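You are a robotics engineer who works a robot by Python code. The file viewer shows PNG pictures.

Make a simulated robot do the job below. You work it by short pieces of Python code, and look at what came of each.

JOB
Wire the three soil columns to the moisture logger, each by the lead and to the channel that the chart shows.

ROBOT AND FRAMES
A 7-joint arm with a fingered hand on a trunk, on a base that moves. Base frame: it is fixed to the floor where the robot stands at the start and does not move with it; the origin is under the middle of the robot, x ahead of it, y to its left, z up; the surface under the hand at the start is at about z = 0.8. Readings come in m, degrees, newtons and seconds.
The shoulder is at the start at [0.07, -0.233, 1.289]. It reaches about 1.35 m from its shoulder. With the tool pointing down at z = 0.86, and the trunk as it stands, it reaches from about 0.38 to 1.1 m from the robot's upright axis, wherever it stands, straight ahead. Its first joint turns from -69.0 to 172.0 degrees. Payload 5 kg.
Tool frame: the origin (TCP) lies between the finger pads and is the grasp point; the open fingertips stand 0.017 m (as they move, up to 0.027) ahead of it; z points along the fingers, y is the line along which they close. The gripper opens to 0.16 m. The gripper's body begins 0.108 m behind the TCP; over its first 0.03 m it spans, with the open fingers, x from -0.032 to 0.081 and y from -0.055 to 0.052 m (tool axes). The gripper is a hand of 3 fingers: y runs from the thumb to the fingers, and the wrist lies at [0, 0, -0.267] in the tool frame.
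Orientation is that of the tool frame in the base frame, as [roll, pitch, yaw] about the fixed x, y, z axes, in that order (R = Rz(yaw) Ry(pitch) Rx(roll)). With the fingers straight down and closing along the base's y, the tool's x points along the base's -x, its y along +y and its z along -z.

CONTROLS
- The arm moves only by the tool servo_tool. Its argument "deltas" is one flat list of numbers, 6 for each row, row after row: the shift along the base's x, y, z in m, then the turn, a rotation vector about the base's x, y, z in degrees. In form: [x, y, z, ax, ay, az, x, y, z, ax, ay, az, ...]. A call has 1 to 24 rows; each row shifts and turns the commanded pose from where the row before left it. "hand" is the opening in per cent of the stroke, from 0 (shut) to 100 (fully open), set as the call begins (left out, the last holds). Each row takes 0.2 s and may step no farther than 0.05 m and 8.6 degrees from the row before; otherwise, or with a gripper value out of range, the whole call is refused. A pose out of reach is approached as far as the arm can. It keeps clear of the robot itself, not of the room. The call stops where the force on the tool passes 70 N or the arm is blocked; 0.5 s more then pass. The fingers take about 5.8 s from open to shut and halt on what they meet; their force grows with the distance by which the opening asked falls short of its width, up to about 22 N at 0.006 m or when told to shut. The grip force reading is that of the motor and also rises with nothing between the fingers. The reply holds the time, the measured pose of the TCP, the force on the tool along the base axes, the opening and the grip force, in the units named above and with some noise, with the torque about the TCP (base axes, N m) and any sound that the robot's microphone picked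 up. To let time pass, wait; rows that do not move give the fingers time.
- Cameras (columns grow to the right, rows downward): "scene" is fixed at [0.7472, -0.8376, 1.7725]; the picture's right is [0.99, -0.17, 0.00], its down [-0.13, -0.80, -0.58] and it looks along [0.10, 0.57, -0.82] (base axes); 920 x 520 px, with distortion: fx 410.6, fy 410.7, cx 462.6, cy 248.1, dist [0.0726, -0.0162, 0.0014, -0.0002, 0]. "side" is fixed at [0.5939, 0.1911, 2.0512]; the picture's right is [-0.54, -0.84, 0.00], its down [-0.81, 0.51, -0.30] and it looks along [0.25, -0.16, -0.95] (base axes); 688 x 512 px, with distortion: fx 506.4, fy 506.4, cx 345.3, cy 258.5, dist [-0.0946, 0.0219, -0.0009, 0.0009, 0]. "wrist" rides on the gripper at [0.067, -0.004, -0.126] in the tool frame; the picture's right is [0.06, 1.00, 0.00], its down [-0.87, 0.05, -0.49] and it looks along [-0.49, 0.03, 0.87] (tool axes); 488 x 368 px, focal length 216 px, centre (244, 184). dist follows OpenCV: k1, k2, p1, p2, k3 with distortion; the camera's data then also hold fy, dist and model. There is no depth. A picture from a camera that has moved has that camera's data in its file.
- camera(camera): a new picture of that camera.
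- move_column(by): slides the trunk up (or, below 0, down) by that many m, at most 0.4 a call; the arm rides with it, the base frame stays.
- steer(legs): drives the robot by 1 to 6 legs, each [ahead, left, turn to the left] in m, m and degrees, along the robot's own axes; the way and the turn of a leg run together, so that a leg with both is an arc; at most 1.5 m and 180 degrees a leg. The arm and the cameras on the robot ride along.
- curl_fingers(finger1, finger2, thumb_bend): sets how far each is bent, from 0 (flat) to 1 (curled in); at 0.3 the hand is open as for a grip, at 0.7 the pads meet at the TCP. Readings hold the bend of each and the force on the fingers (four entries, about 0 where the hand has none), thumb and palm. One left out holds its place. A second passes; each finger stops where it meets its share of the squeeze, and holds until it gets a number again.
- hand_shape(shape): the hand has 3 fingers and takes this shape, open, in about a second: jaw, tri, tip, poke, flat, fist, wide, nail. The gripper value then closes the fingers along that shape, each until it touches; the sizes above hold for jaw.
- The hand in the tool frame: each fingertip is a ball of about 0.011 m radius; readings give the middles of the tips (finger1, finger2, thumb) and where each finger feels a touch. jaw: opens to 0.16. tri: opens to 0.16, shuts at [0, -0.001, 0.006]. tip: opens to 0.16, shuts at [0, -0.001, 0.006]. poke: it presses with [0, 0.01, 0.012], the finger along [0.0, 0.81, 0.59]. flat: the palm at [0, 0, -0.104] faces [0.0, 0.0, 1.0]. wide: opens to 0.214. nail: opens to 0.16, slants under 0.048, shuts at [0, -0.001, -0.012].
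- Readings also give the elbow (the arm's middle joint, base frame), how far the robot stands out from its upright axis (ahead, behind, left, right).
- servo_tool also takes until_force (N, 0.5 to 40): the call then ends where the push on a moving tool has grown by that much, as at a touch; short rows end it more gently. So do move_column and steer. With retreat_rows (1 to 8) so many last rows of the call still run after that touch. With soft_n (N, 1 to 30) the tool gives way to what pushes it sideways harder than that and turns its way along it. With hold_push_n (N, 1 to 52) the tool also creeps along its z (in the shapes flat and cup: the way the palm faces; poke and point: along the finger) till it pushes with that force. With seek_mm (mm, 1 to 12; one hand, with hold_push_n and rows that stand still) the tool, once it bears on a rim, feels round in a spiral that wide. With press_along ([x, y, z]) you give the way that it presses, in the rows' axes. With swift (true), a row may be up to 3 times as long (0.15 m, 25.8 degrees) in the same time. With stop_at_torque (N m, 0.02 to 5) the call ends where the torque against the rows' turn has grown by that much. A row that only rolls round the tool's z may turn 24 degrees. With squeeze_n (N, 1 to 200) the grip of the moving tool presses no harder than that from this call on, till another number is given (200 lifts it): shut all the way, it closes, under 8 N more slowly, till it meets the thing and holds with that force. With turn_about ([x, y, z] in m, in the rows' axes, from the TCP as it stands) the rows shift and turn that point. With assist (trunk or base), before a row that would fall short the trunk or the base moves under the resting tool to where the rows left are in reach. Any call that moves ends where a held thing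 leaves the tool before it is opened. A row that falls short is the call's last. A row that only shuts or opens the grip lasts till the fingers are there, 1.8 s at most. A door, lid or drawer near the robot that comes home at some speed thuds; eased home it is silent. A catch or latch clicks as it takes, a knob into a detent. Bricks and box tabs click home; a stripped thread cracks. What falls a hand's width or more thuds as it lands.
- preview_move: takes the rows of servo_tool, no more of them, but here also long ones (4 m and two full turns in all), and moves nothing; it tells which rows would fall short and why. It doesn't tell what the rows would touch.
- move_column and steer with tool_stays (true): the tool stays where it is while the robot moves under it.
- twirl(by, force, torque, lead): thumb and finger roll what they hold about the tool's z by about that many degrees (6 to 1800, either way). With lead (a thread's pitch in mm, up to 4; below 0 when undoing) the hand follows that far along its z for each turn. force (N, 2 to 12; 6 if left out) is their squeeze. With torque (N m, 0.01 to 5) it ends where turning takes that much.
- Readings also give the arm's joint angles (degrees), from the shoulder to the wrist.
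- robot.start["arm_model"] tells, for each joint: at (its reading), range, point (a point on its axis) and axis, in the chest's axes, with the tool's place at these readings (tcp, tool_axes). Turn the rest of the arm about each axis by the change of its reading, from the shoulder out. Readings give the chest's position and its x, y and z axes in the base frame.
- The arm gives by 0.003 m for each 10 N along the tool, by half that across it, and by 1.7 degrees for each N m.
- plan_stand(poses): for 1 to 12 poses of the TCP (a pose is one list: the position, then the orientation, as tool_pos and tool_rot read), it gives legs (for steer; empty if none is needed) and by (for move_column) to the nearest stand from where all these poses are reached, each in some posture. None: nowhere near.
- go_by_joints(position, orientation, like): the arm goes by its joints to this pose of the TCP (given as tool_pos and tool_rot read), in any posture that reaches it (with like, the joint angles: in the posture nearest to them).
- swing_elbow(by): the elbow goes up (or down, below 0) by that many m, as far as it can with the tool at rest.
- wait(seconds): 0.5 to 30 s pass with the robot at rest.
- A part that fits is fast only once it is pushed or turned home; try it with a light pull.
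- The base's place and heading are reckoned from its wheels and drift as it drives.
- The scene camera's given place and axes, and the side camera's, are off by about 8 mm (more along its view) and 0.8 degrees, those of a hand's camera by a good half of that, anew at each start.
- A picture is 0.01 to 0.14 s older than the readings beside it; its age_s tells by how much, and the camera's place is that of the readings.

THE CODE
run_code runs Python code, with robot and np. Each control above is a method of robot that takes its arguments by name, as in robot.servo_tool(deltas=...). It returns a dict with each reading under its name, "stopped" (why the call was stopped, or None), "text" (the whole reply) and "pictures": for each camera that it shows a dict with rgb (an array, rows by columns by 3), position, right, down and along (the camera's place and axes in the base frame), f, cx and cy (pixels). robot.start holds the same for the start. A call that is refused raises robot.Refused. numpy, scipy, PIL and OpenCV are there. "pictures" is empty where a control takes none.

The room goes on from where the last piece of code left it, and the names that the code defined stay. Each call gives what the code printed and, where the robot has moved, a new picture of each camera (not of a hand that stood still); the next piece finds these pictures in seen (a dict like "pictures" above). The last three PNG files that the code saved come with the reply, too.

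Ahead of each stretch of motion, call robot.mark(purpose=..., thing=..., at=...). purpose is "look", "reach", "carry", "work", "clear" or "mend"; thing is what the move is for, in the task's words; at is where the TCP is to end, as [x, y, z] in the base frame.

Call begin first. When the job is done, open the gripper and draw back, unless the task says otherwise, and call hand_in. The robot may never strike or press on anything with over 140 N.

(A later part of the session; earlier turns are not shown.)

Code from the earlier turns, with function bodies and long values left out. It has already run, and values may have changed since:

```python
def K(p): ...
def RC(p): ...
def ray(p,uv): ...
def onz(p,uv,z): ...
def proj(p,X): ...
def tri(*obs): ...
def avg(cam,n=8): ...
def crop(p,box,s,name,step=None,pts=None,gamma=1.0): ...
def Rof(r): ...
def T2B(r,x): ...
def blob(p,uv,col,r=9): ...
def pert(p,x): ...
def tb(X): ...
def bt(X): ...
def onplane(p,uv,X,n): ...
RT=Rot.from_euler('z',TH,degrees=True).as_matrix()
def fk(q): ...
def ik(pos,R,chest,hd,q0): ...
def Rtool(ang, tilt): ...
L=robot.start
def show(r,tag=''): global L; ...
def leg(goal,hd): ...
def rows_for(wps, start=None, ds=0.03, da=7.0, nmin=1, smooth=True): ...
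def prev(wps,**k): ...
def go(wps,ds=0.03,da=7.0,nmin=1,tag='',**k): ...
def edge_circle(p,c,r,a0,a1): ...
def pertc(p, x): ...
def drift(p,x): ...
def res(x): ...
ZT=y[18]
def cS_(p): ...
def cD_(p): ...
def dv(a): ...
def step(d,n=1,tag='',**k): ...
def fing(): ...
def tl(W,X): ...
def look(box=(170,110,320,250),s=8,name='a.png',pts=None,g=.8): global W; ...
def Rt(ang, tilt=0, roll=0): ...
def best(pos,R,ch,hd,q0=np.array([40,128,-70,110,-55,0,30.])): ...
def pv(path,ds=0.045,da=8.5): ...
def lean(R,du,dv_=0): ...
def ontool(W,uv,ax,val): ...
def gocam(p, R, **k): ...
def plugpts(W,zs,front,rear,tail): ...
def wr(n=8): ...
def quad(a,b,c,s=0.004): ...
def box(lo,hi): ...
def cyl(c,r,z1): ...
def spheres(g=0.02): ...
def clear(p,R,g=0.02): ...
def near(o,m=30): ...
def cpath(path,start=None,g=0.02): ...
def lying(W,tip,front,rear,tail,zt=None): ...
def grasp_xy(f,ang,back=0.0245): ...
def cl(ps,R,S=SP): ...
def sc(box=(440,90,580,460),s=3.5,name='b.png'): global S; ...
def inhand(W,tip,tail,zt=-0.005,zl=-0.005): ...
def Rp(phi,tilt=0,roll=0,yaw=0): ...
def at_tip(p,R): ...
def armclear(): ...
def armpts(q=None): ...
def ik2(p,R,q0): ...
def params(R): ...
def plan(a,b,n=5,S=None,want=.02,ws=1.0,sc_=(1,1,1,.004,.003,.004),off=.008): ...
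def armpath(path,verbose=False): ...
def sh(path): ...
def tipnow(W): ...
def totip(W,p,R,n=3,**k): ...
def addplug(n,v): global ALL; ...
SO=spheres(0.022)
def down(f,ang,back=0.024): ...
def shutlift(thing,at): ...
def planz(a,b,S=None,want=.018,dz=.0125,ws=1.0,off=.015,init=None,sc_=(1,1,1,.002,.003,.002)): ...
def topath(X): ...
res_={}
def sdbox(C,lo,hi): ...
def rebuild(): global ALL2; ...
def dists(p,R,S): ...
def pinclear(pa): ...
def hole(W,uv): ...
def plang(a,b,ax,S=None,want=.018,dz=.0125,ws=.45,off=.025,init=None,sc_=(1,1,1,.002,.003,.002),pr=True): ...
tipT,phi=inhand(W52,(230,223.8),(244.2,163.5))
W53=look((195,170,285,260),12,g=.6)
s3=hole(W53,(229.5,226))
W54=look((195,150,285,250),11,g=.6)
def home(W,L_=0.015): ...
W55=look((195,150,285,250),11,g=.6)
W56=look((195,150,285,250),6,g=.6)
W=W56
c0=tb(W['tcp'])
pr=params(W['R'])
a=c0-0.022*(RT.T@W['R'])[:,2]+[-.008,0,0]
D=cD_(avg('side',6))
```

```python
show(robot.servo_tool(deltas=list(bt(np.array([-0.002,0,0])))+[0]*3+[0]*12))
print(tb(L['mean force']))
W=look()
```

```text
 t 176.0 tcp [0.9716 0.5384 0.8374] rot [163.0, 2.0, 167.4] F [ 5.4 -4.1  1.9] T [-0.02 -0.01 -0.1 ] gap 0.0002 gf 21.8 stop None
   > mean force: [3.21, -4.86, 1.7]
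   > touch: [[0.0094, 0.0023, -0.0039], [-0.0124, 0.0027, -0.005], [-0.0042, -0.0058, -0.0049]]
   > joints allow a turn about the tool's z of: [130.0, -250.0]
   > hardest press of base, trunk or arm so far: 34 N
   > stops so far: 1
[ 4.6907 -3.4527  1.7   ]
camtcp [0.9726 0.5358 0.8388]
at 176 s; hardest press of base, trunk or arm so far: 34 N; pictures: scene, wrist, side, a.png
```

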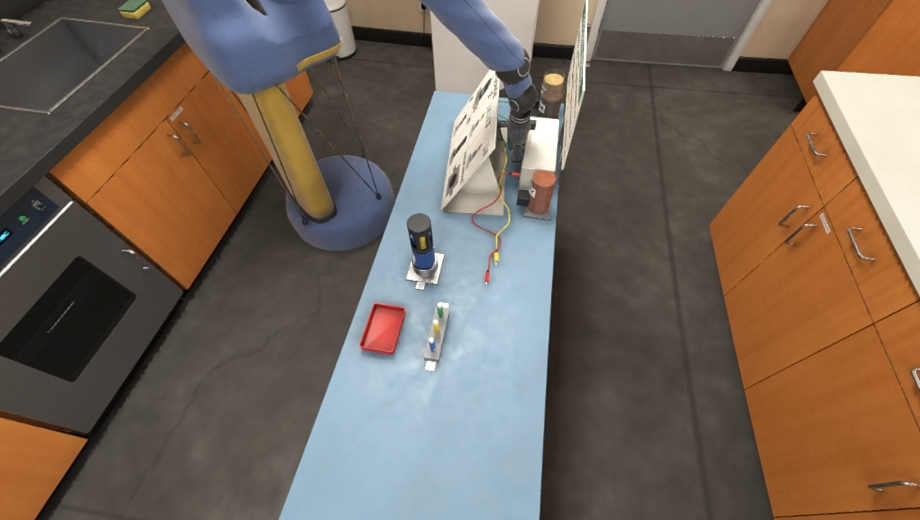

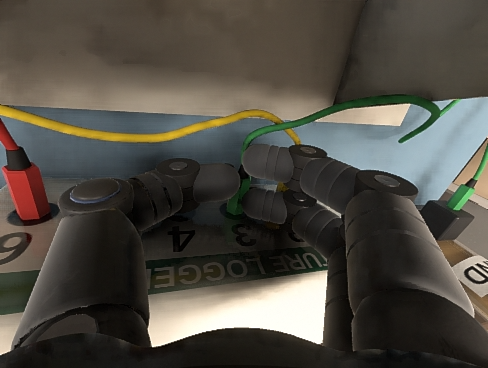

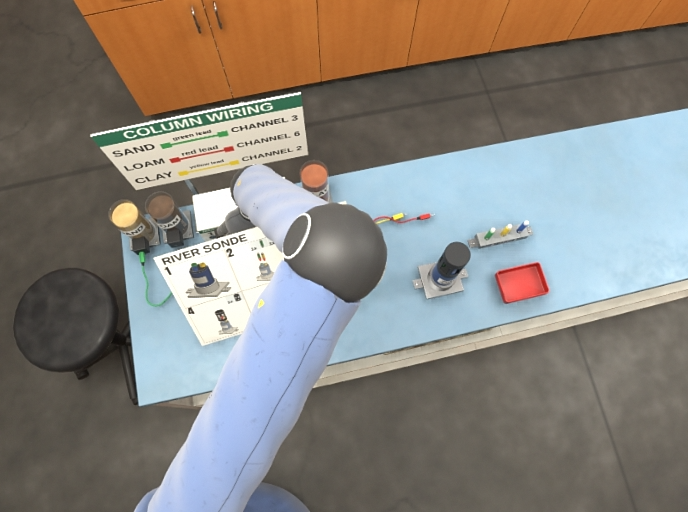

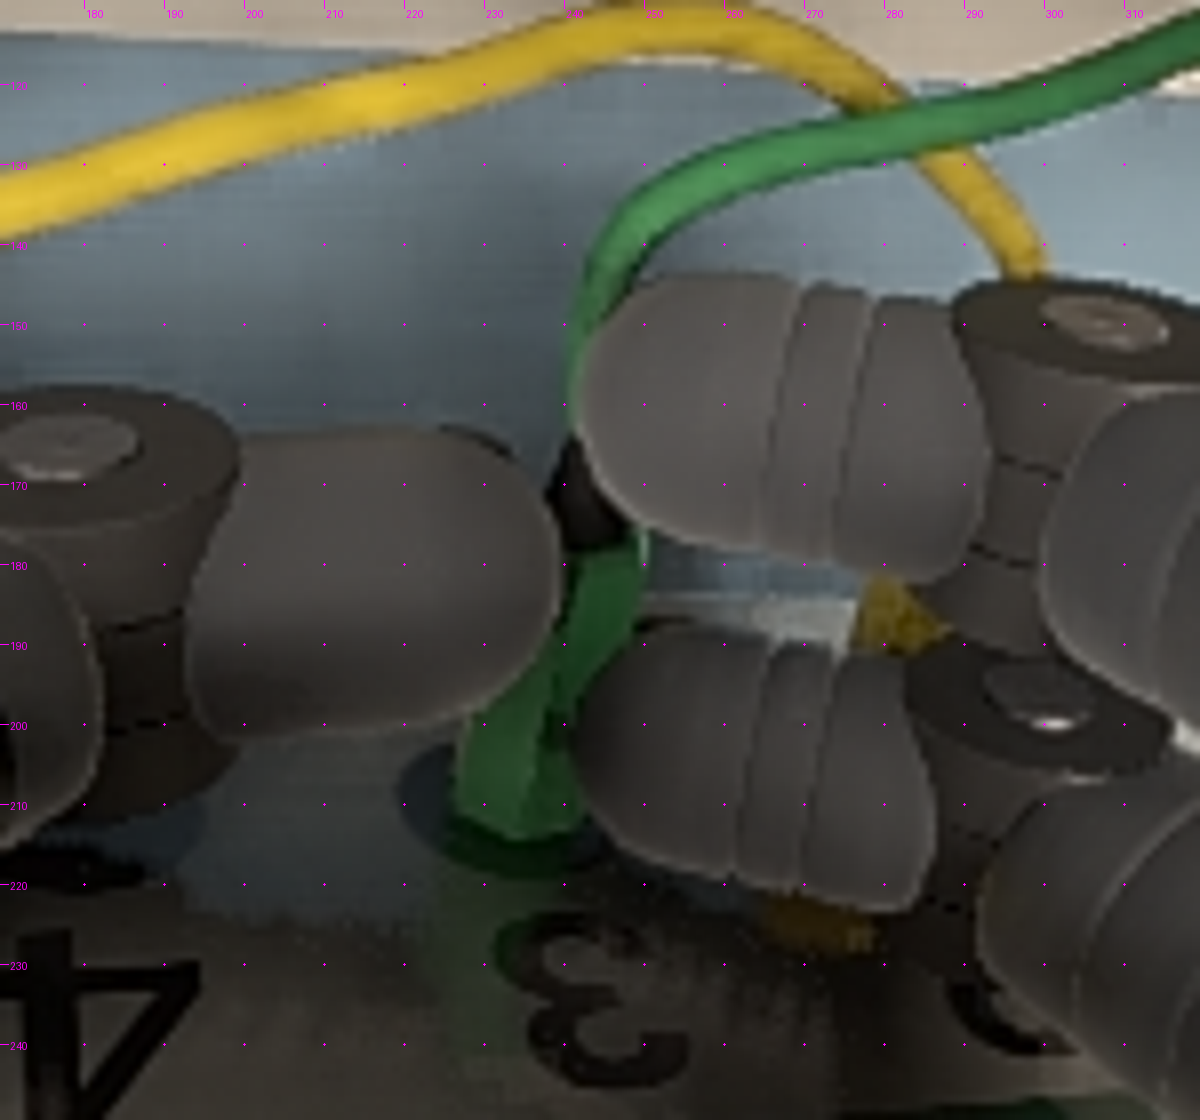

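```python
for p,R in res_[20]: print(np.round(p,3),params(R).round(1))
cpath(res_[20],g=.02)
armpath(sh(res_[20]))
S=sc(box=(450,180,560,300),s=9)
D=cD_(avg('side',5)); crop(D,(360,180,460,250),10,'c.png',10)
```

```text
[0.965 0.528 0.86 ] [  7.9   5.  -14.2]
[0.958 0.551 0.872] [ 4.5 11.5  7.2]
[0.959 0.564 0.884] [ 5.8 12.3 22.4]
[0.961 0.57  0.896] [ 8.9 12.7 31.2]
[0.965 0.572 0.907] [12.2 12.9 35.1]
[0.97  0.569 0.919] [14.4 12.3 35.6]
[0.974 0.562 0.931] [14.7 10.7 33.3]
[0.979 0.553 0.943] [13.4  8.7 29. ]
[0.984 0.541 0.955] [10.9  6.9 23. ]
[0.989 0.528 0.966] [ 7.7  5.2 15.9]
[0.994 0.514 0.978] [4.  3.6 8.1]
[1.   0.5  0.99] [0. 2. 0.]
   sign (9, 'cam', [0.965, 0.528, 0.859])
   g2 (25, 'finger', [0.959, 0.562, 0.882])
   logger (2, 'thumb', [0.972, 0.538, 0.837])
   base (31, 'thumb', [0.972, 0.538, 0.837])
   p6 (18, 'thumb', [0.972, 0.538, 0.837])
   p2 (0, 'finger', [0.972, 0.538, 0.837])
   p3 (2, 'thumb', [0.972, 0.538, 0.837])
   table (22, 'thumb', [0.972, 0.538, 0.837])
forearm axis to (chart,sign): [113 116] end q [  6. 127. -51. 100. -44.  32.  53.]
at 176 s; hardest press of base, trunk or arm so far: 34 N; pictures: b.png, c.png
```

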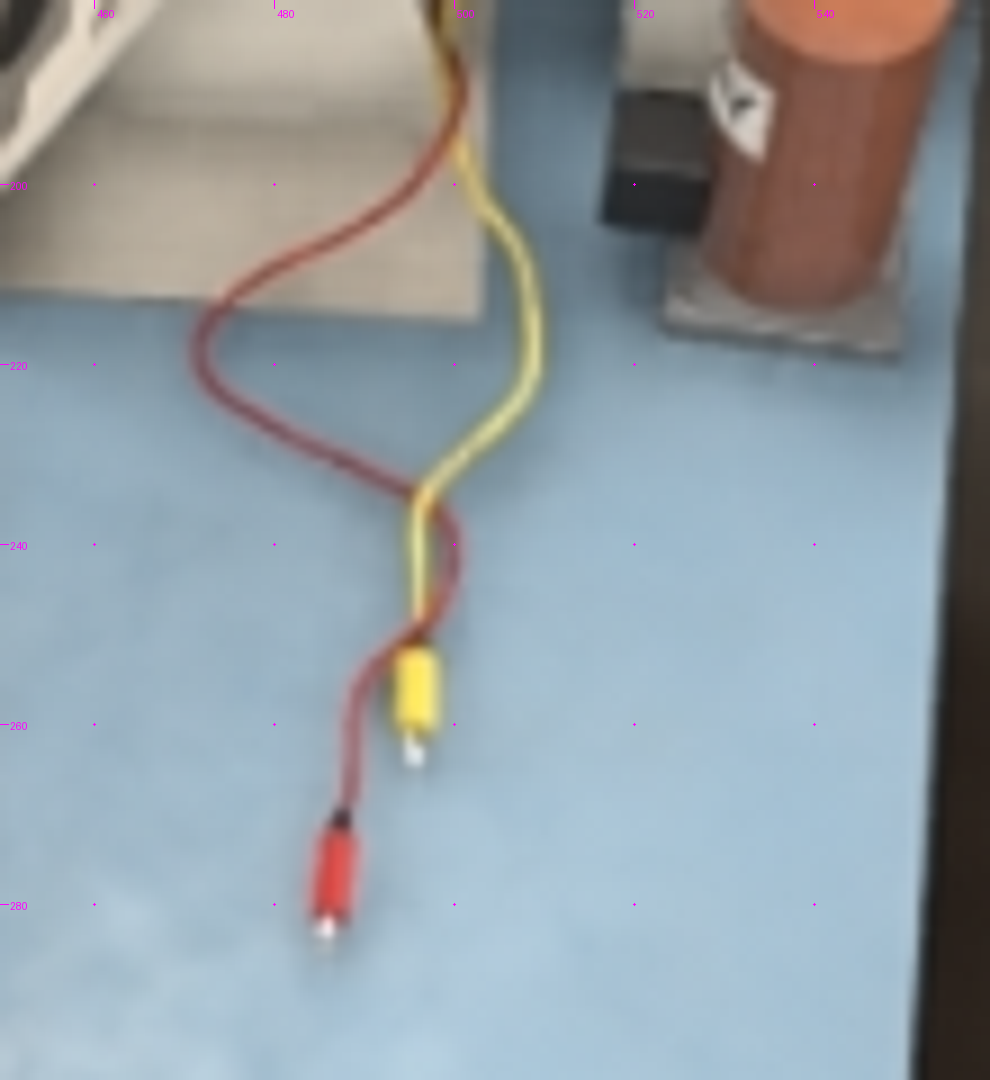

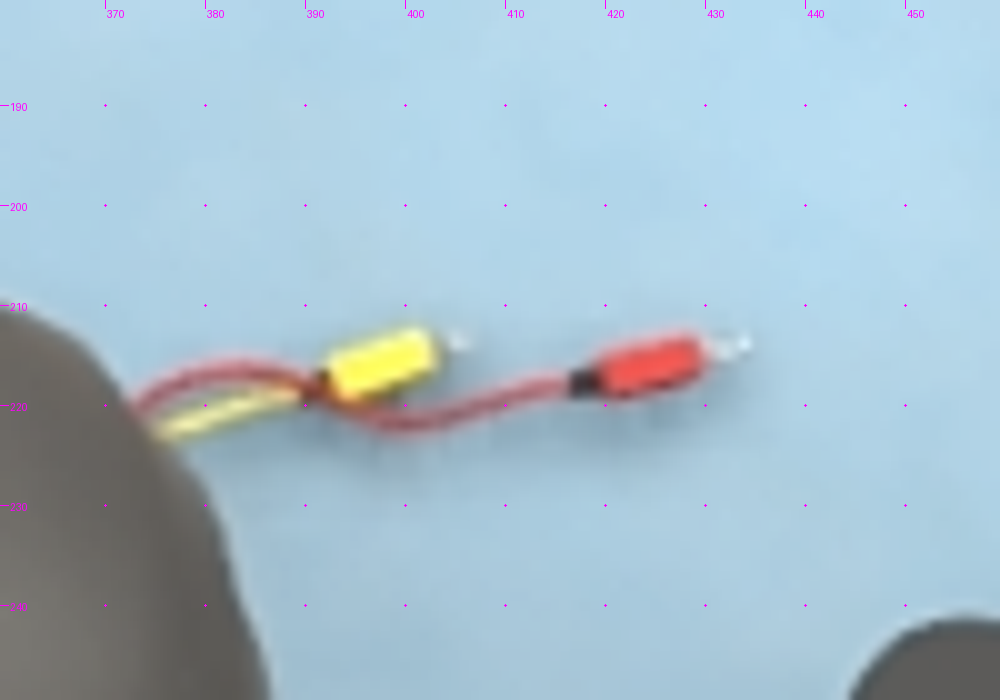

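```python
robot.mark(purpose='clear',thing='green lead plug in channel 3',at=bt([1.0,.5,.99]).tolist())
show(robot.servo_tool(deltas=[0]*6,hand=14)); fing()
r=go(sh(res_[20]),ds=.012,da=3.5)
W=look(box=(100,60,400,300),s=4)
```

```text
t 178.1 tcp [0.9713 0.537  0.8376] rot [162.8, 1.7, 167.6] F [-0.3 -0.2  0.5] T [ 0.01 -0.03  0.  ] gap 0.0223 gf 0.0 stop None
   > mean force: [-0.28, 0.01, -0.18]
   > joints allow a turn about the tool's z of: [130.0, -250.0]
   > hardest press of base, trunk or arm so far: 34 N
   > stops so far: 1
tips [[0.0143, 0.0217, -0.0113], [-0.0155, 0.0221, -0.0125], [0.0007, -0.0236, -0.0136]] ff [0.0, 0.0, 0.1, 0.1, 0.0, 0.0] j [14.5, 118.1, -67.2, 101.5, -21.7, 28.5, 47.9]
 t 183.3 tcp [0.9815 0.5417 0.9521] rot [-158.9, -10.4, 169.8] F [ 0.  -0.1  0.4] T [ 0.01  0.03 -0.01] gap 0.0223 gf 0.0 stop None
   > joints allow a turn about the tool's z of: [130.0, -230.0]
   > hardest press of base, trunk or arm so far: 34 N
   > stops so far: 1
 t 185.1 tcp [0.9981 0.5008 0.9867] rot [-179.6, -1.8, 159.8] F [-0.3 -0.9  0.2] T [-0.    0.01 -0.02] gap 0.0223 gf 0.1 stop None
   > joints allow a turn about the tool's z of: [130.0, -250.0]
   > hardest press of base, trunk or arm so far: 34 N
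   > stops so far: 1
camtcp [0.9989 0.5008 0.9896]
at 185 s; hardest press of base, trunk or arm so far: 34 N; pictures: scene, wrist, side, a.png
```

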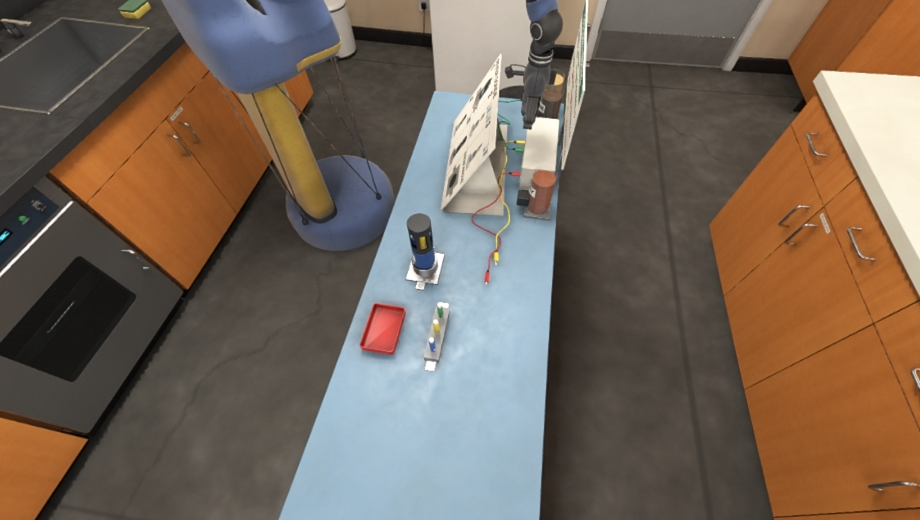

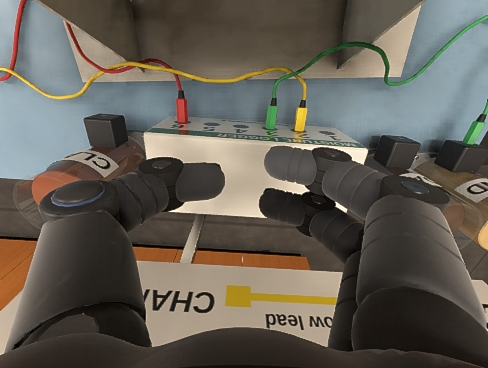

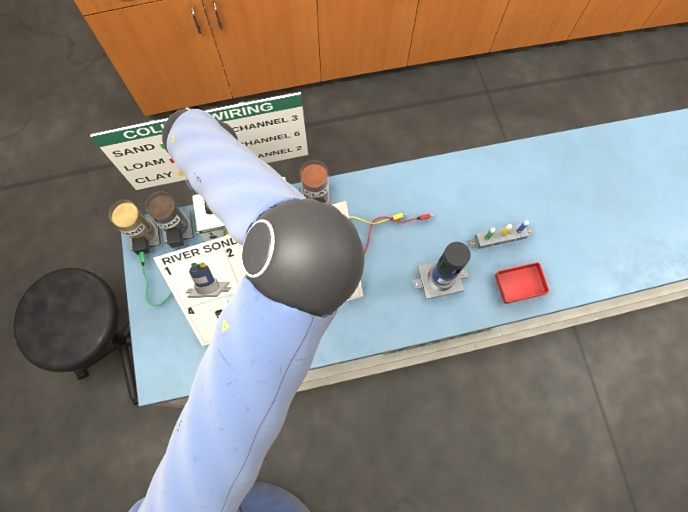

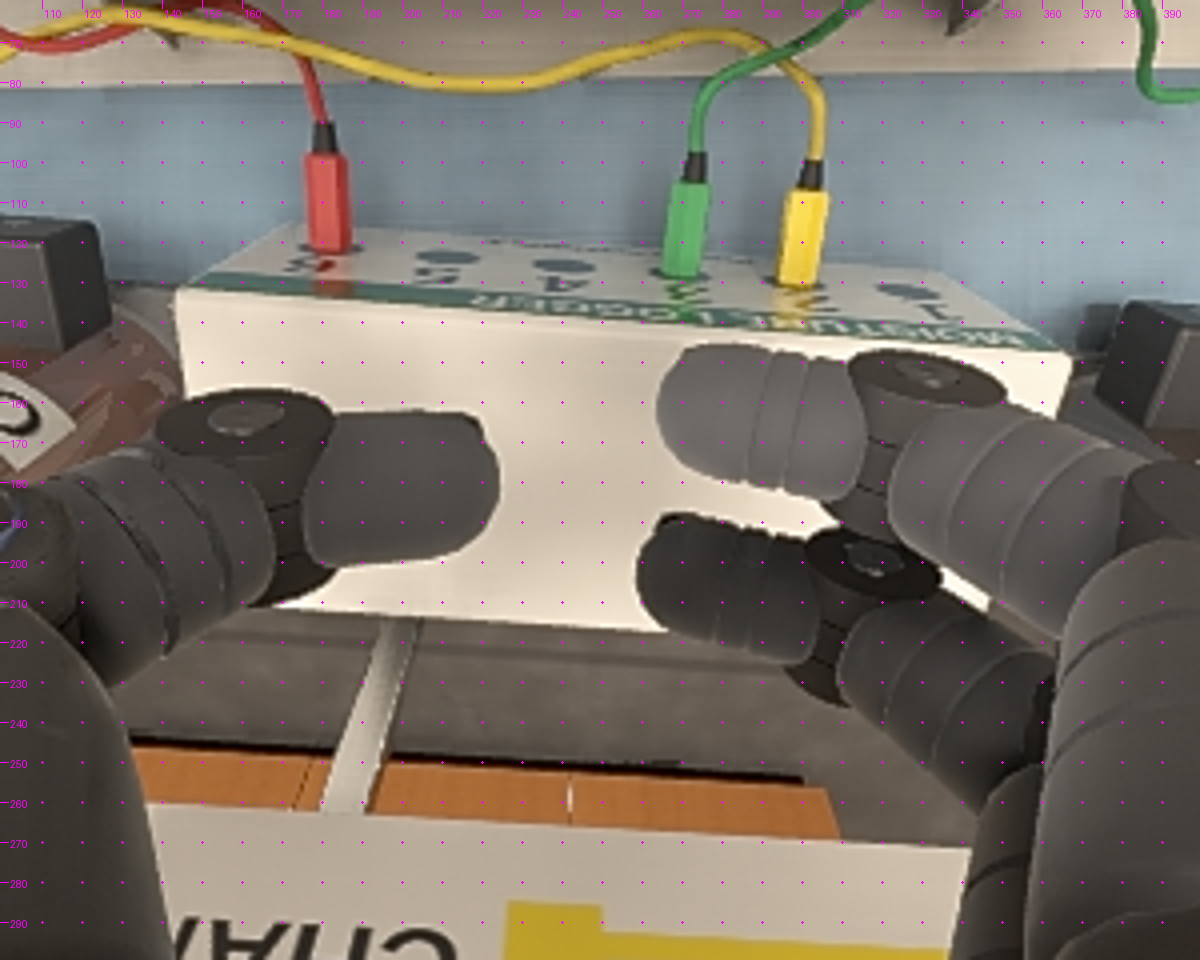

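```python
W500=W
crop(W,(0,0,250,170),5,'c.png',10,gamma=.7)
S=cS_(avg('scene',6)); D=cD_(avg('side',6))
for n,(a,b,c),(a2,b2,c2) in [('red',((485.5,284.5),(487.6,269.3),(486.7,276.8)),((434.5,213.8),(416.5,218),(424.5,216))),('yel',((495.5,264.5),(496,249.5),(496,256.3)),((406.5,213.3),(389.5,218.8),(397.5,215.7)))]:
    for P,(x,y,z) in ((S,(a,b,c)),(D,(a2,b2,c2))):
        t,l,m=[tb(onz(P,uv,ZT+.006)) for uv in (x,y,z)]
        print(n,t,l,m,np.degrees(np.arctan2(*(t-l)[1::-1])))
print(tb(onz(S,blob(S,(486.7,276.8),'r'),ZT+.006)),tb(onz(D,blob(D,(424.5,216),'r'),ZT+.006)))
crop(S,(440,90,580,300),5,'b.png',10)
```

```text
red [0.9491 0.0278 0.8091] [0.9479 0.0764 0.8091] [0.9488 0.0522 0.8091] -88.57891335621468
red [0.9497 0.0248 0.8091] [0.9484 0.0753 0.8091] [0.9494 0.0528 0.8091] -88.61699965399959
yel [0.9673 0.0957 0.8091] [0.9621 0.1463 0.8091] [0.9651 0.1231 0.8091] -84.13096054877853
yel [0.9674 0.0979 0.8091] [0.9619 0.1463 0.8091] [0.9659 0.1232 0.8091] -83.55964567793525
[0.9488 0.0526 0.8091] [0.949  0.0528 0.8091]
at 185 s; hardest press of base, trunk or arm so far: 34 N; pictures: c.png, b.png
```

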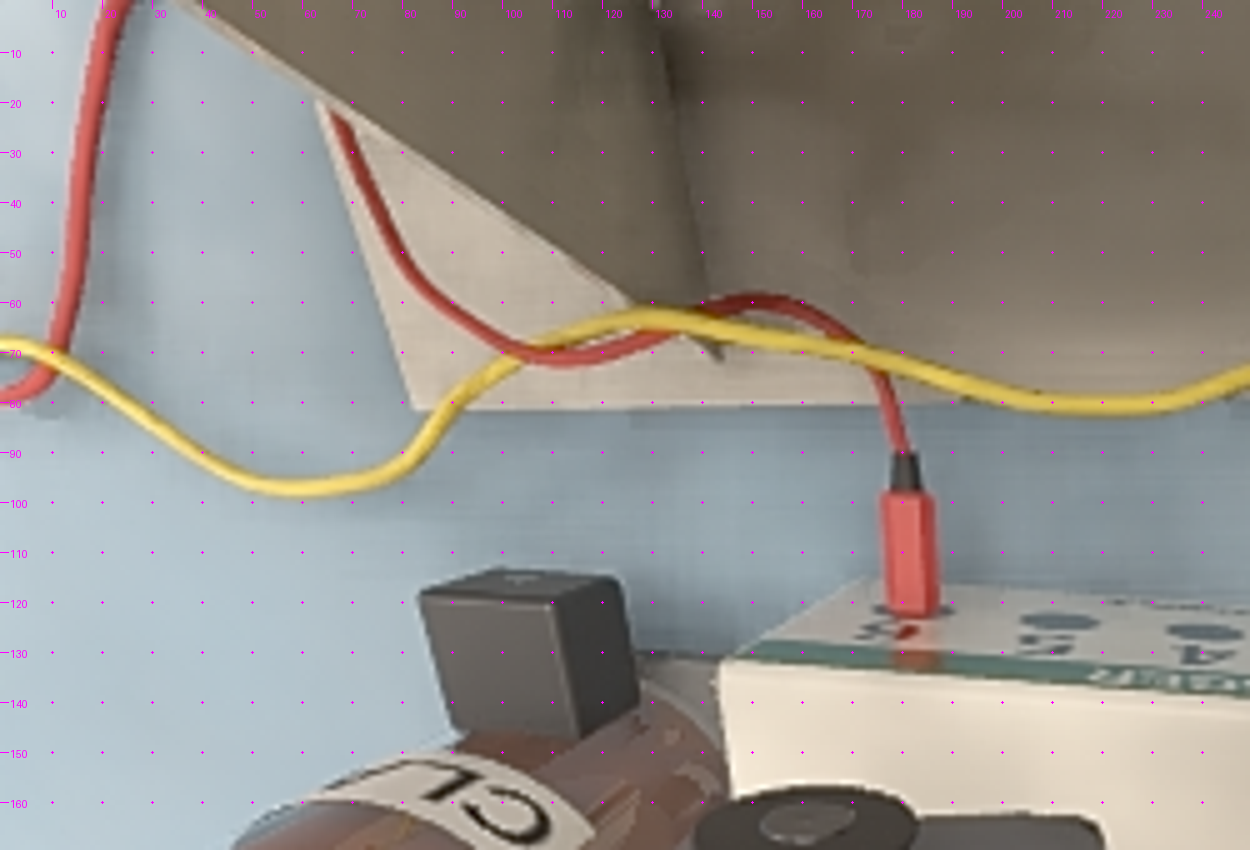

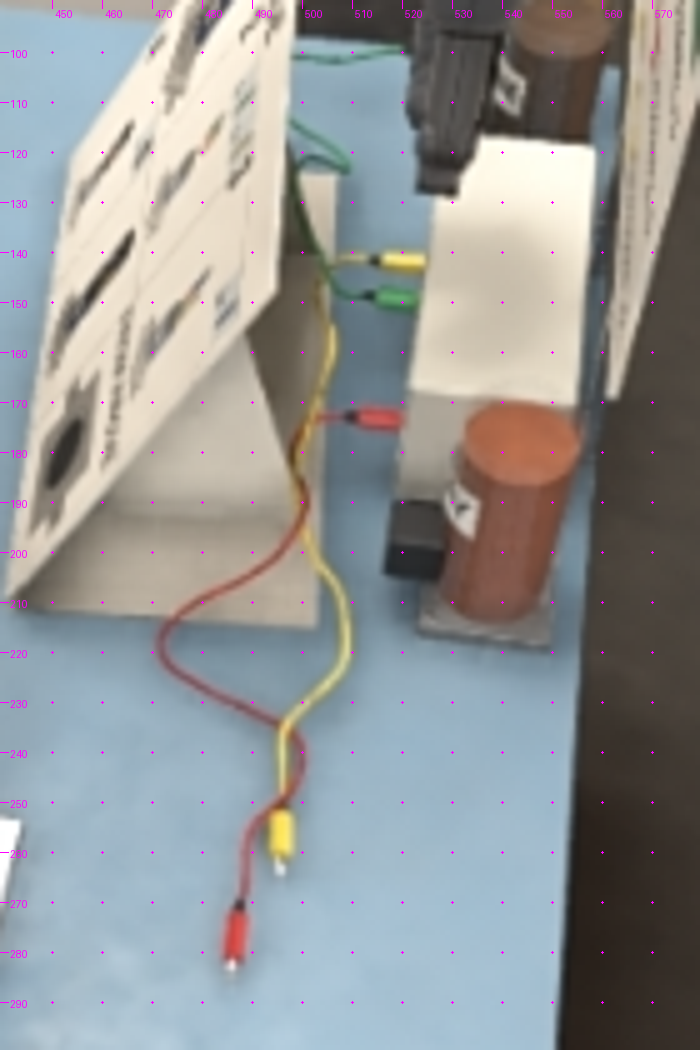

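```python
angR=-88.6; fR=np.array([.9489,.0527,ZT+.006])+dv(angR)*.0135
g=grasp_xy(fR,angR); print(g)
pa=[((1.0,.29,.99),Rt(-10)),((.997,.22,.98),Rt(-28)),((.985,.15,.945),Rt(-55)),((.963,.09,.885),Rt(-78)),((g[0],g[1],.84),Rt(angR+3))]
cpath(pa); armpath(pa,True); pv(pa)
```

```text
[0.9506 0.0637 0.8091]
forearm axis to (chart,sign): [(181, 279), (181, 278), (181, 278), (181, 277), (181, 276), (182, 276), (182, 275), (182, 274), (182, 273), (182, 272), (182, 271), (182, 271), (180, 267), (178, 264), (179, 261), (181, 257), (182, 251), (184, 246), (188, 242), (192, 238), (197, 235), (203, 229), (211, 222), (220, 216), (229, 212), (240, 209), (250, 203), (260, 199), (265, 197)] end q [  49.  115. -104.   63.  -46.   36.   97.]
every row is in reach
at 185 s; hardest press of base, trunk or arm so far: 34 N; pictures: scene, wrist, side
```

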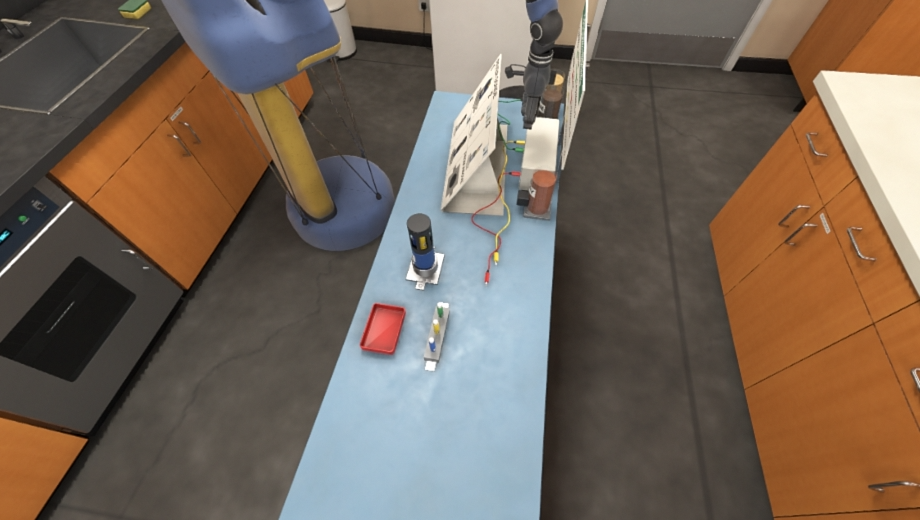

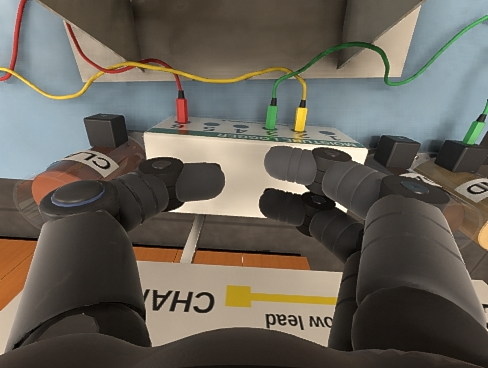

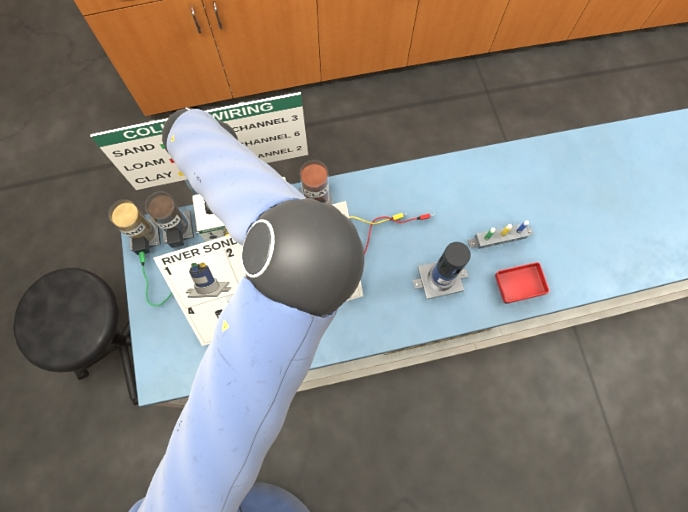

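```python
robot.mark(purpose='reach',thing='free plug of the red lead',at=bt([g[0],g[1],ZT+.002]).tolist())
r=go(pa[:1],ds=.03,da=7)
W290=wr(4)
if not r['stopped']: r=go(pa[1:],ds=.03,da=7)
W=look()
crop(W290,(120,0,400,200),4,'c.png',10,gamma=.7)
```

```text
t 187.5 tcp [0.9997 0.2918 0.991 ] rot [179.7, 0.2, 149.9] F [ 0.4 -1.  -0.3] T [-0.04  0.01  0.02] gap 0.0223 gf 0.0 stop None
   > joints allow a turn about the tool's z of: [140.0, -280.0]
   > hardest press of base, trunk or arm so far: 34 N
   > stops so far: 1
 t 191.2 tcp [0.9505 0.062  0.8404] rot [-179.7, 0.1, 74.0] F [0.8 0.3 0.7] T [0.04 0.   0.  ] gap 0.0223 gf 0.2 stop None
   > joints allow a turn about the tool's z of: [100.0, -350.0]
   > hardest press of base, trunk or arm so far: 34 N
   > stops so far: 1
camtcp [0.9502 0.061  0.842 ]
at 191 s; hardest press of base, trunk or arm so far: 34 N; pictures: scene, wrist, side, a.png, c.png
```

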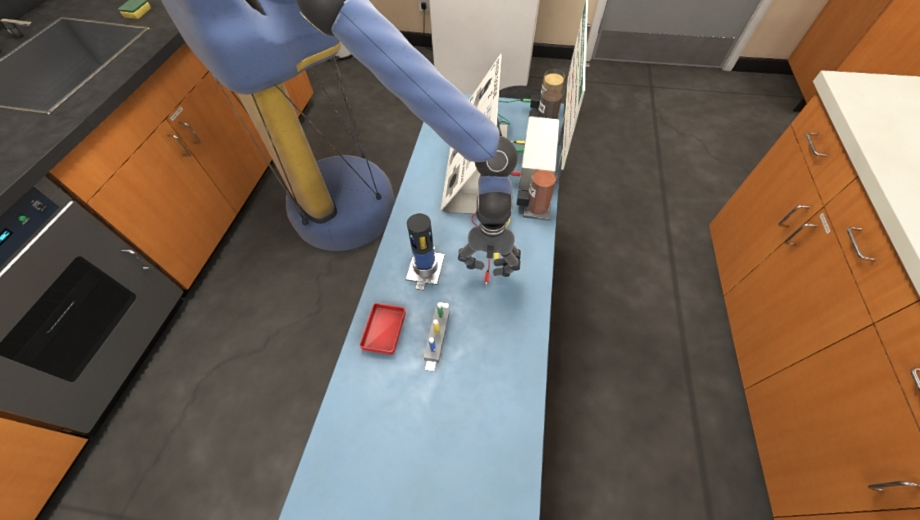

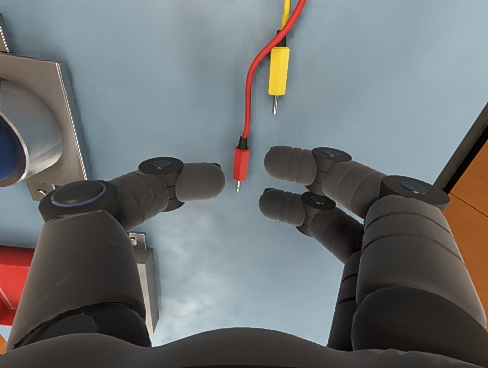

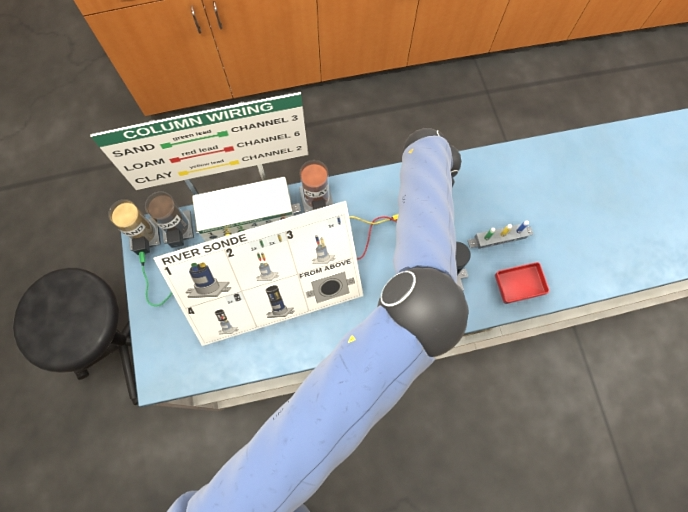

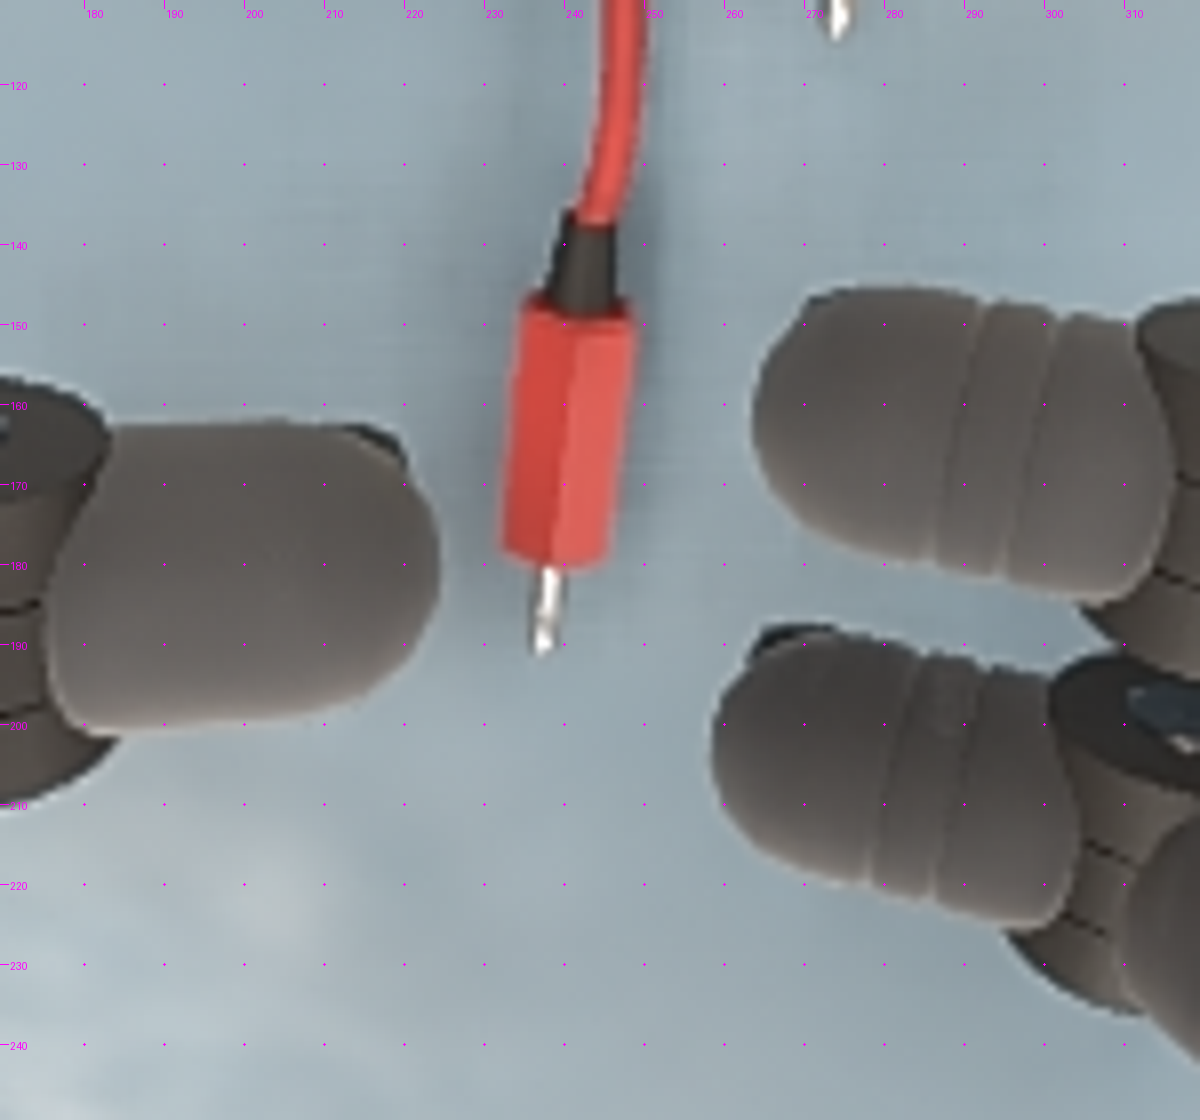

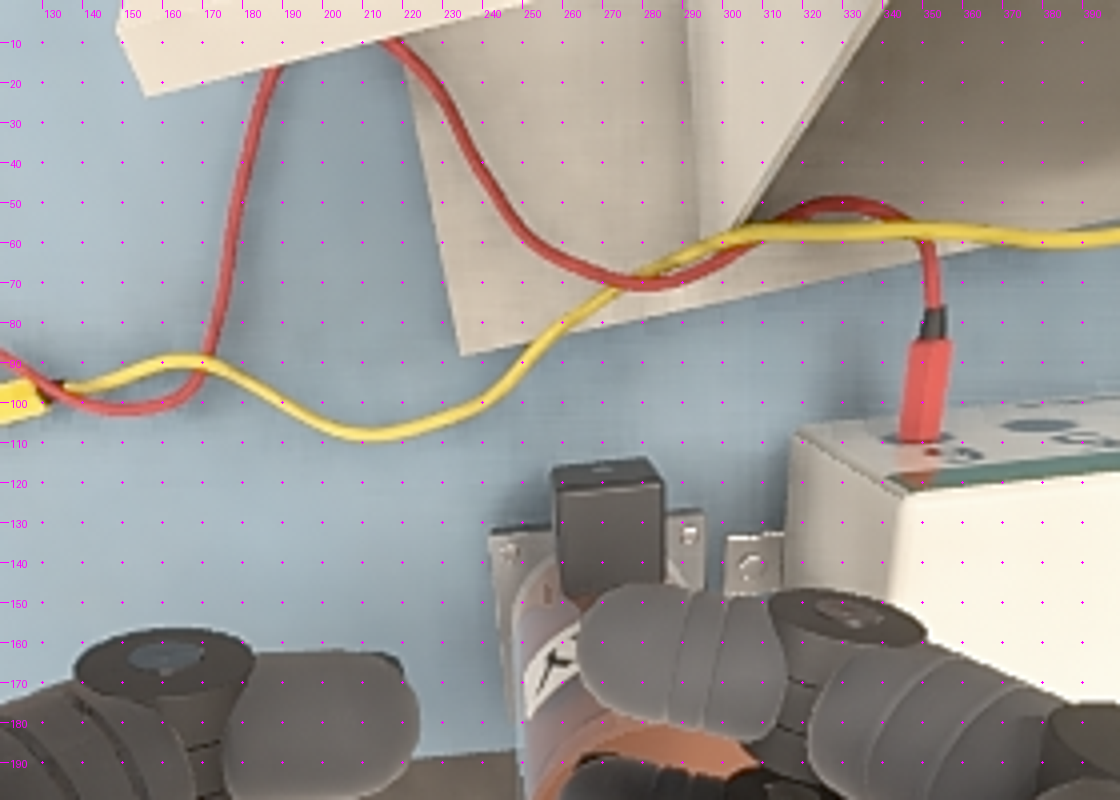

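```python
f,ang=lying(W,(237.2,191.2),(238.3,180.3),(241.5,149.4),(243.3,136.5))
crop(W,(230,0,330,130),8,'c.png',10)
Wy0=W
if abs(ang+88.6)<4 and np.linalg.norm(f-fR)<.005:
    down(f,ang+4,.025)
    shutlift('free plug of the red lead, off the yellow lead',[1.06,.125,ZT+.003])
    W=look()
```

```text
len 0.05 0.0272 front [0.9488 0.0414 0.8091] ang -88.22708478606535
 t 192.4 tcp [0.9484 0.0685 0.8073] rot [180.0, -0.1, 75.5] F [-0.   0.4  0.1] T [ 0.02 -0.    0.  ] gap 0.0223 gf 0.0 stop None
   > joints allow a turn about the tool's z of: [100.0, -340.0]
   > hardest press of base, trunk or arm so far: 34 N
   > stops so far: 1
 t 194.1 tcp [0.9486 0.0679 0.7985] rot [180.0, -0.1, 75.6] F [ 0.2 -0.7 -0.3] T [-0.02 -0.03  0.02] gap 0.0224 gf 0.0 stop stopped in row 6: the force on the tool changed by as much as was asked; the commanded pose now lies on the row's line, as far along as the tool got
   > joints allow a turn about the tool's z of: [100.0, -340.0]
   > hardest press of base, trunk or arm so far: 34 N
   > stops so far: 1
   > stopped in row 6: the force on the tool changed by as much as was asked; the commanded pose now lies on the row's line, as far along as the tool got
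tips [[0.0143, 0.0217, -0.0113], [-0.0155, 0.0221, -0.0125], [0.0006, -0.0232, -0.013]] ff [0.1, 0.1, 0.0, 0.0, 0.0, 0.0] j [52.8, 114.3, -108.2, 64.2, -44.4, 33.8, 96.5]
 t 196.4 tcp [0.9486 0.0681 0.7981] rot [180.0, -0.1, 75.6] F [ 1.1 -0.9  1.8] T [-0.   -0.02  0.01] gap 0.0039 gf 4.8 stop None
   > mean force: [0.1, -0.42, 2.13]
   > touch: [[0.014, 0.0059, -0.0031], [-0.0164, 0.0076, -0.0071], [0.0, -0.0083, -0.0093]]
   > joints allow a turn about the tool's z of: [100.0, -340.0]
   > hardest press of base, trunk or arm so far: 34 N
   > stops so far: 1
tips [[0.015, 0.0077, -0.0125], [-0.015, 0.0137, -0.0117], [0.0005, -0.0175, -0.0129]] ff [1.5, 2.8, 0.0, 0.1, 5.0, 0.1] j [52.9, 114.2, -108.3, 64.1, -44.3, 33.8, 96.5]
 t 197.6 tcp [0.9477 0.0693 0.8292] rot [180.0, -0.1, 75.5] F [-0.4  0.  -0.3] T [ 0.01 -0.01  0.04] gap 0.0024 gf 7.9 stop None
   > touch: [[0.0093, 0.0013, -0.0077], [-0.0182, 0.0046, -0.0035], [0.0002, -0.0067, -0.0079]]
   > joints allow a turn about the tool's z of: [100.0, -350.0]
   > hardest press of base, trunk or arm so far: 34 N
   > stops so far: 1
tips [[0.015, 0.0085, -0.0109], [-0.015, 0.0122, -0.012], [0.0, -0.0151, -0.0144]] ff [0.8, 3.0, 0.0, 0.1, 6.5, 0.0] j [50.4, 116.0, -104.4, 65.3, -46.6, 34.2, 95.6]
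camtcp [0.9489 0.0672 0.8313]
at 198 s; hardest press of base, trunk or arm so far: 34 N; pictures: scene, wrist, side, c.png, a.png
```

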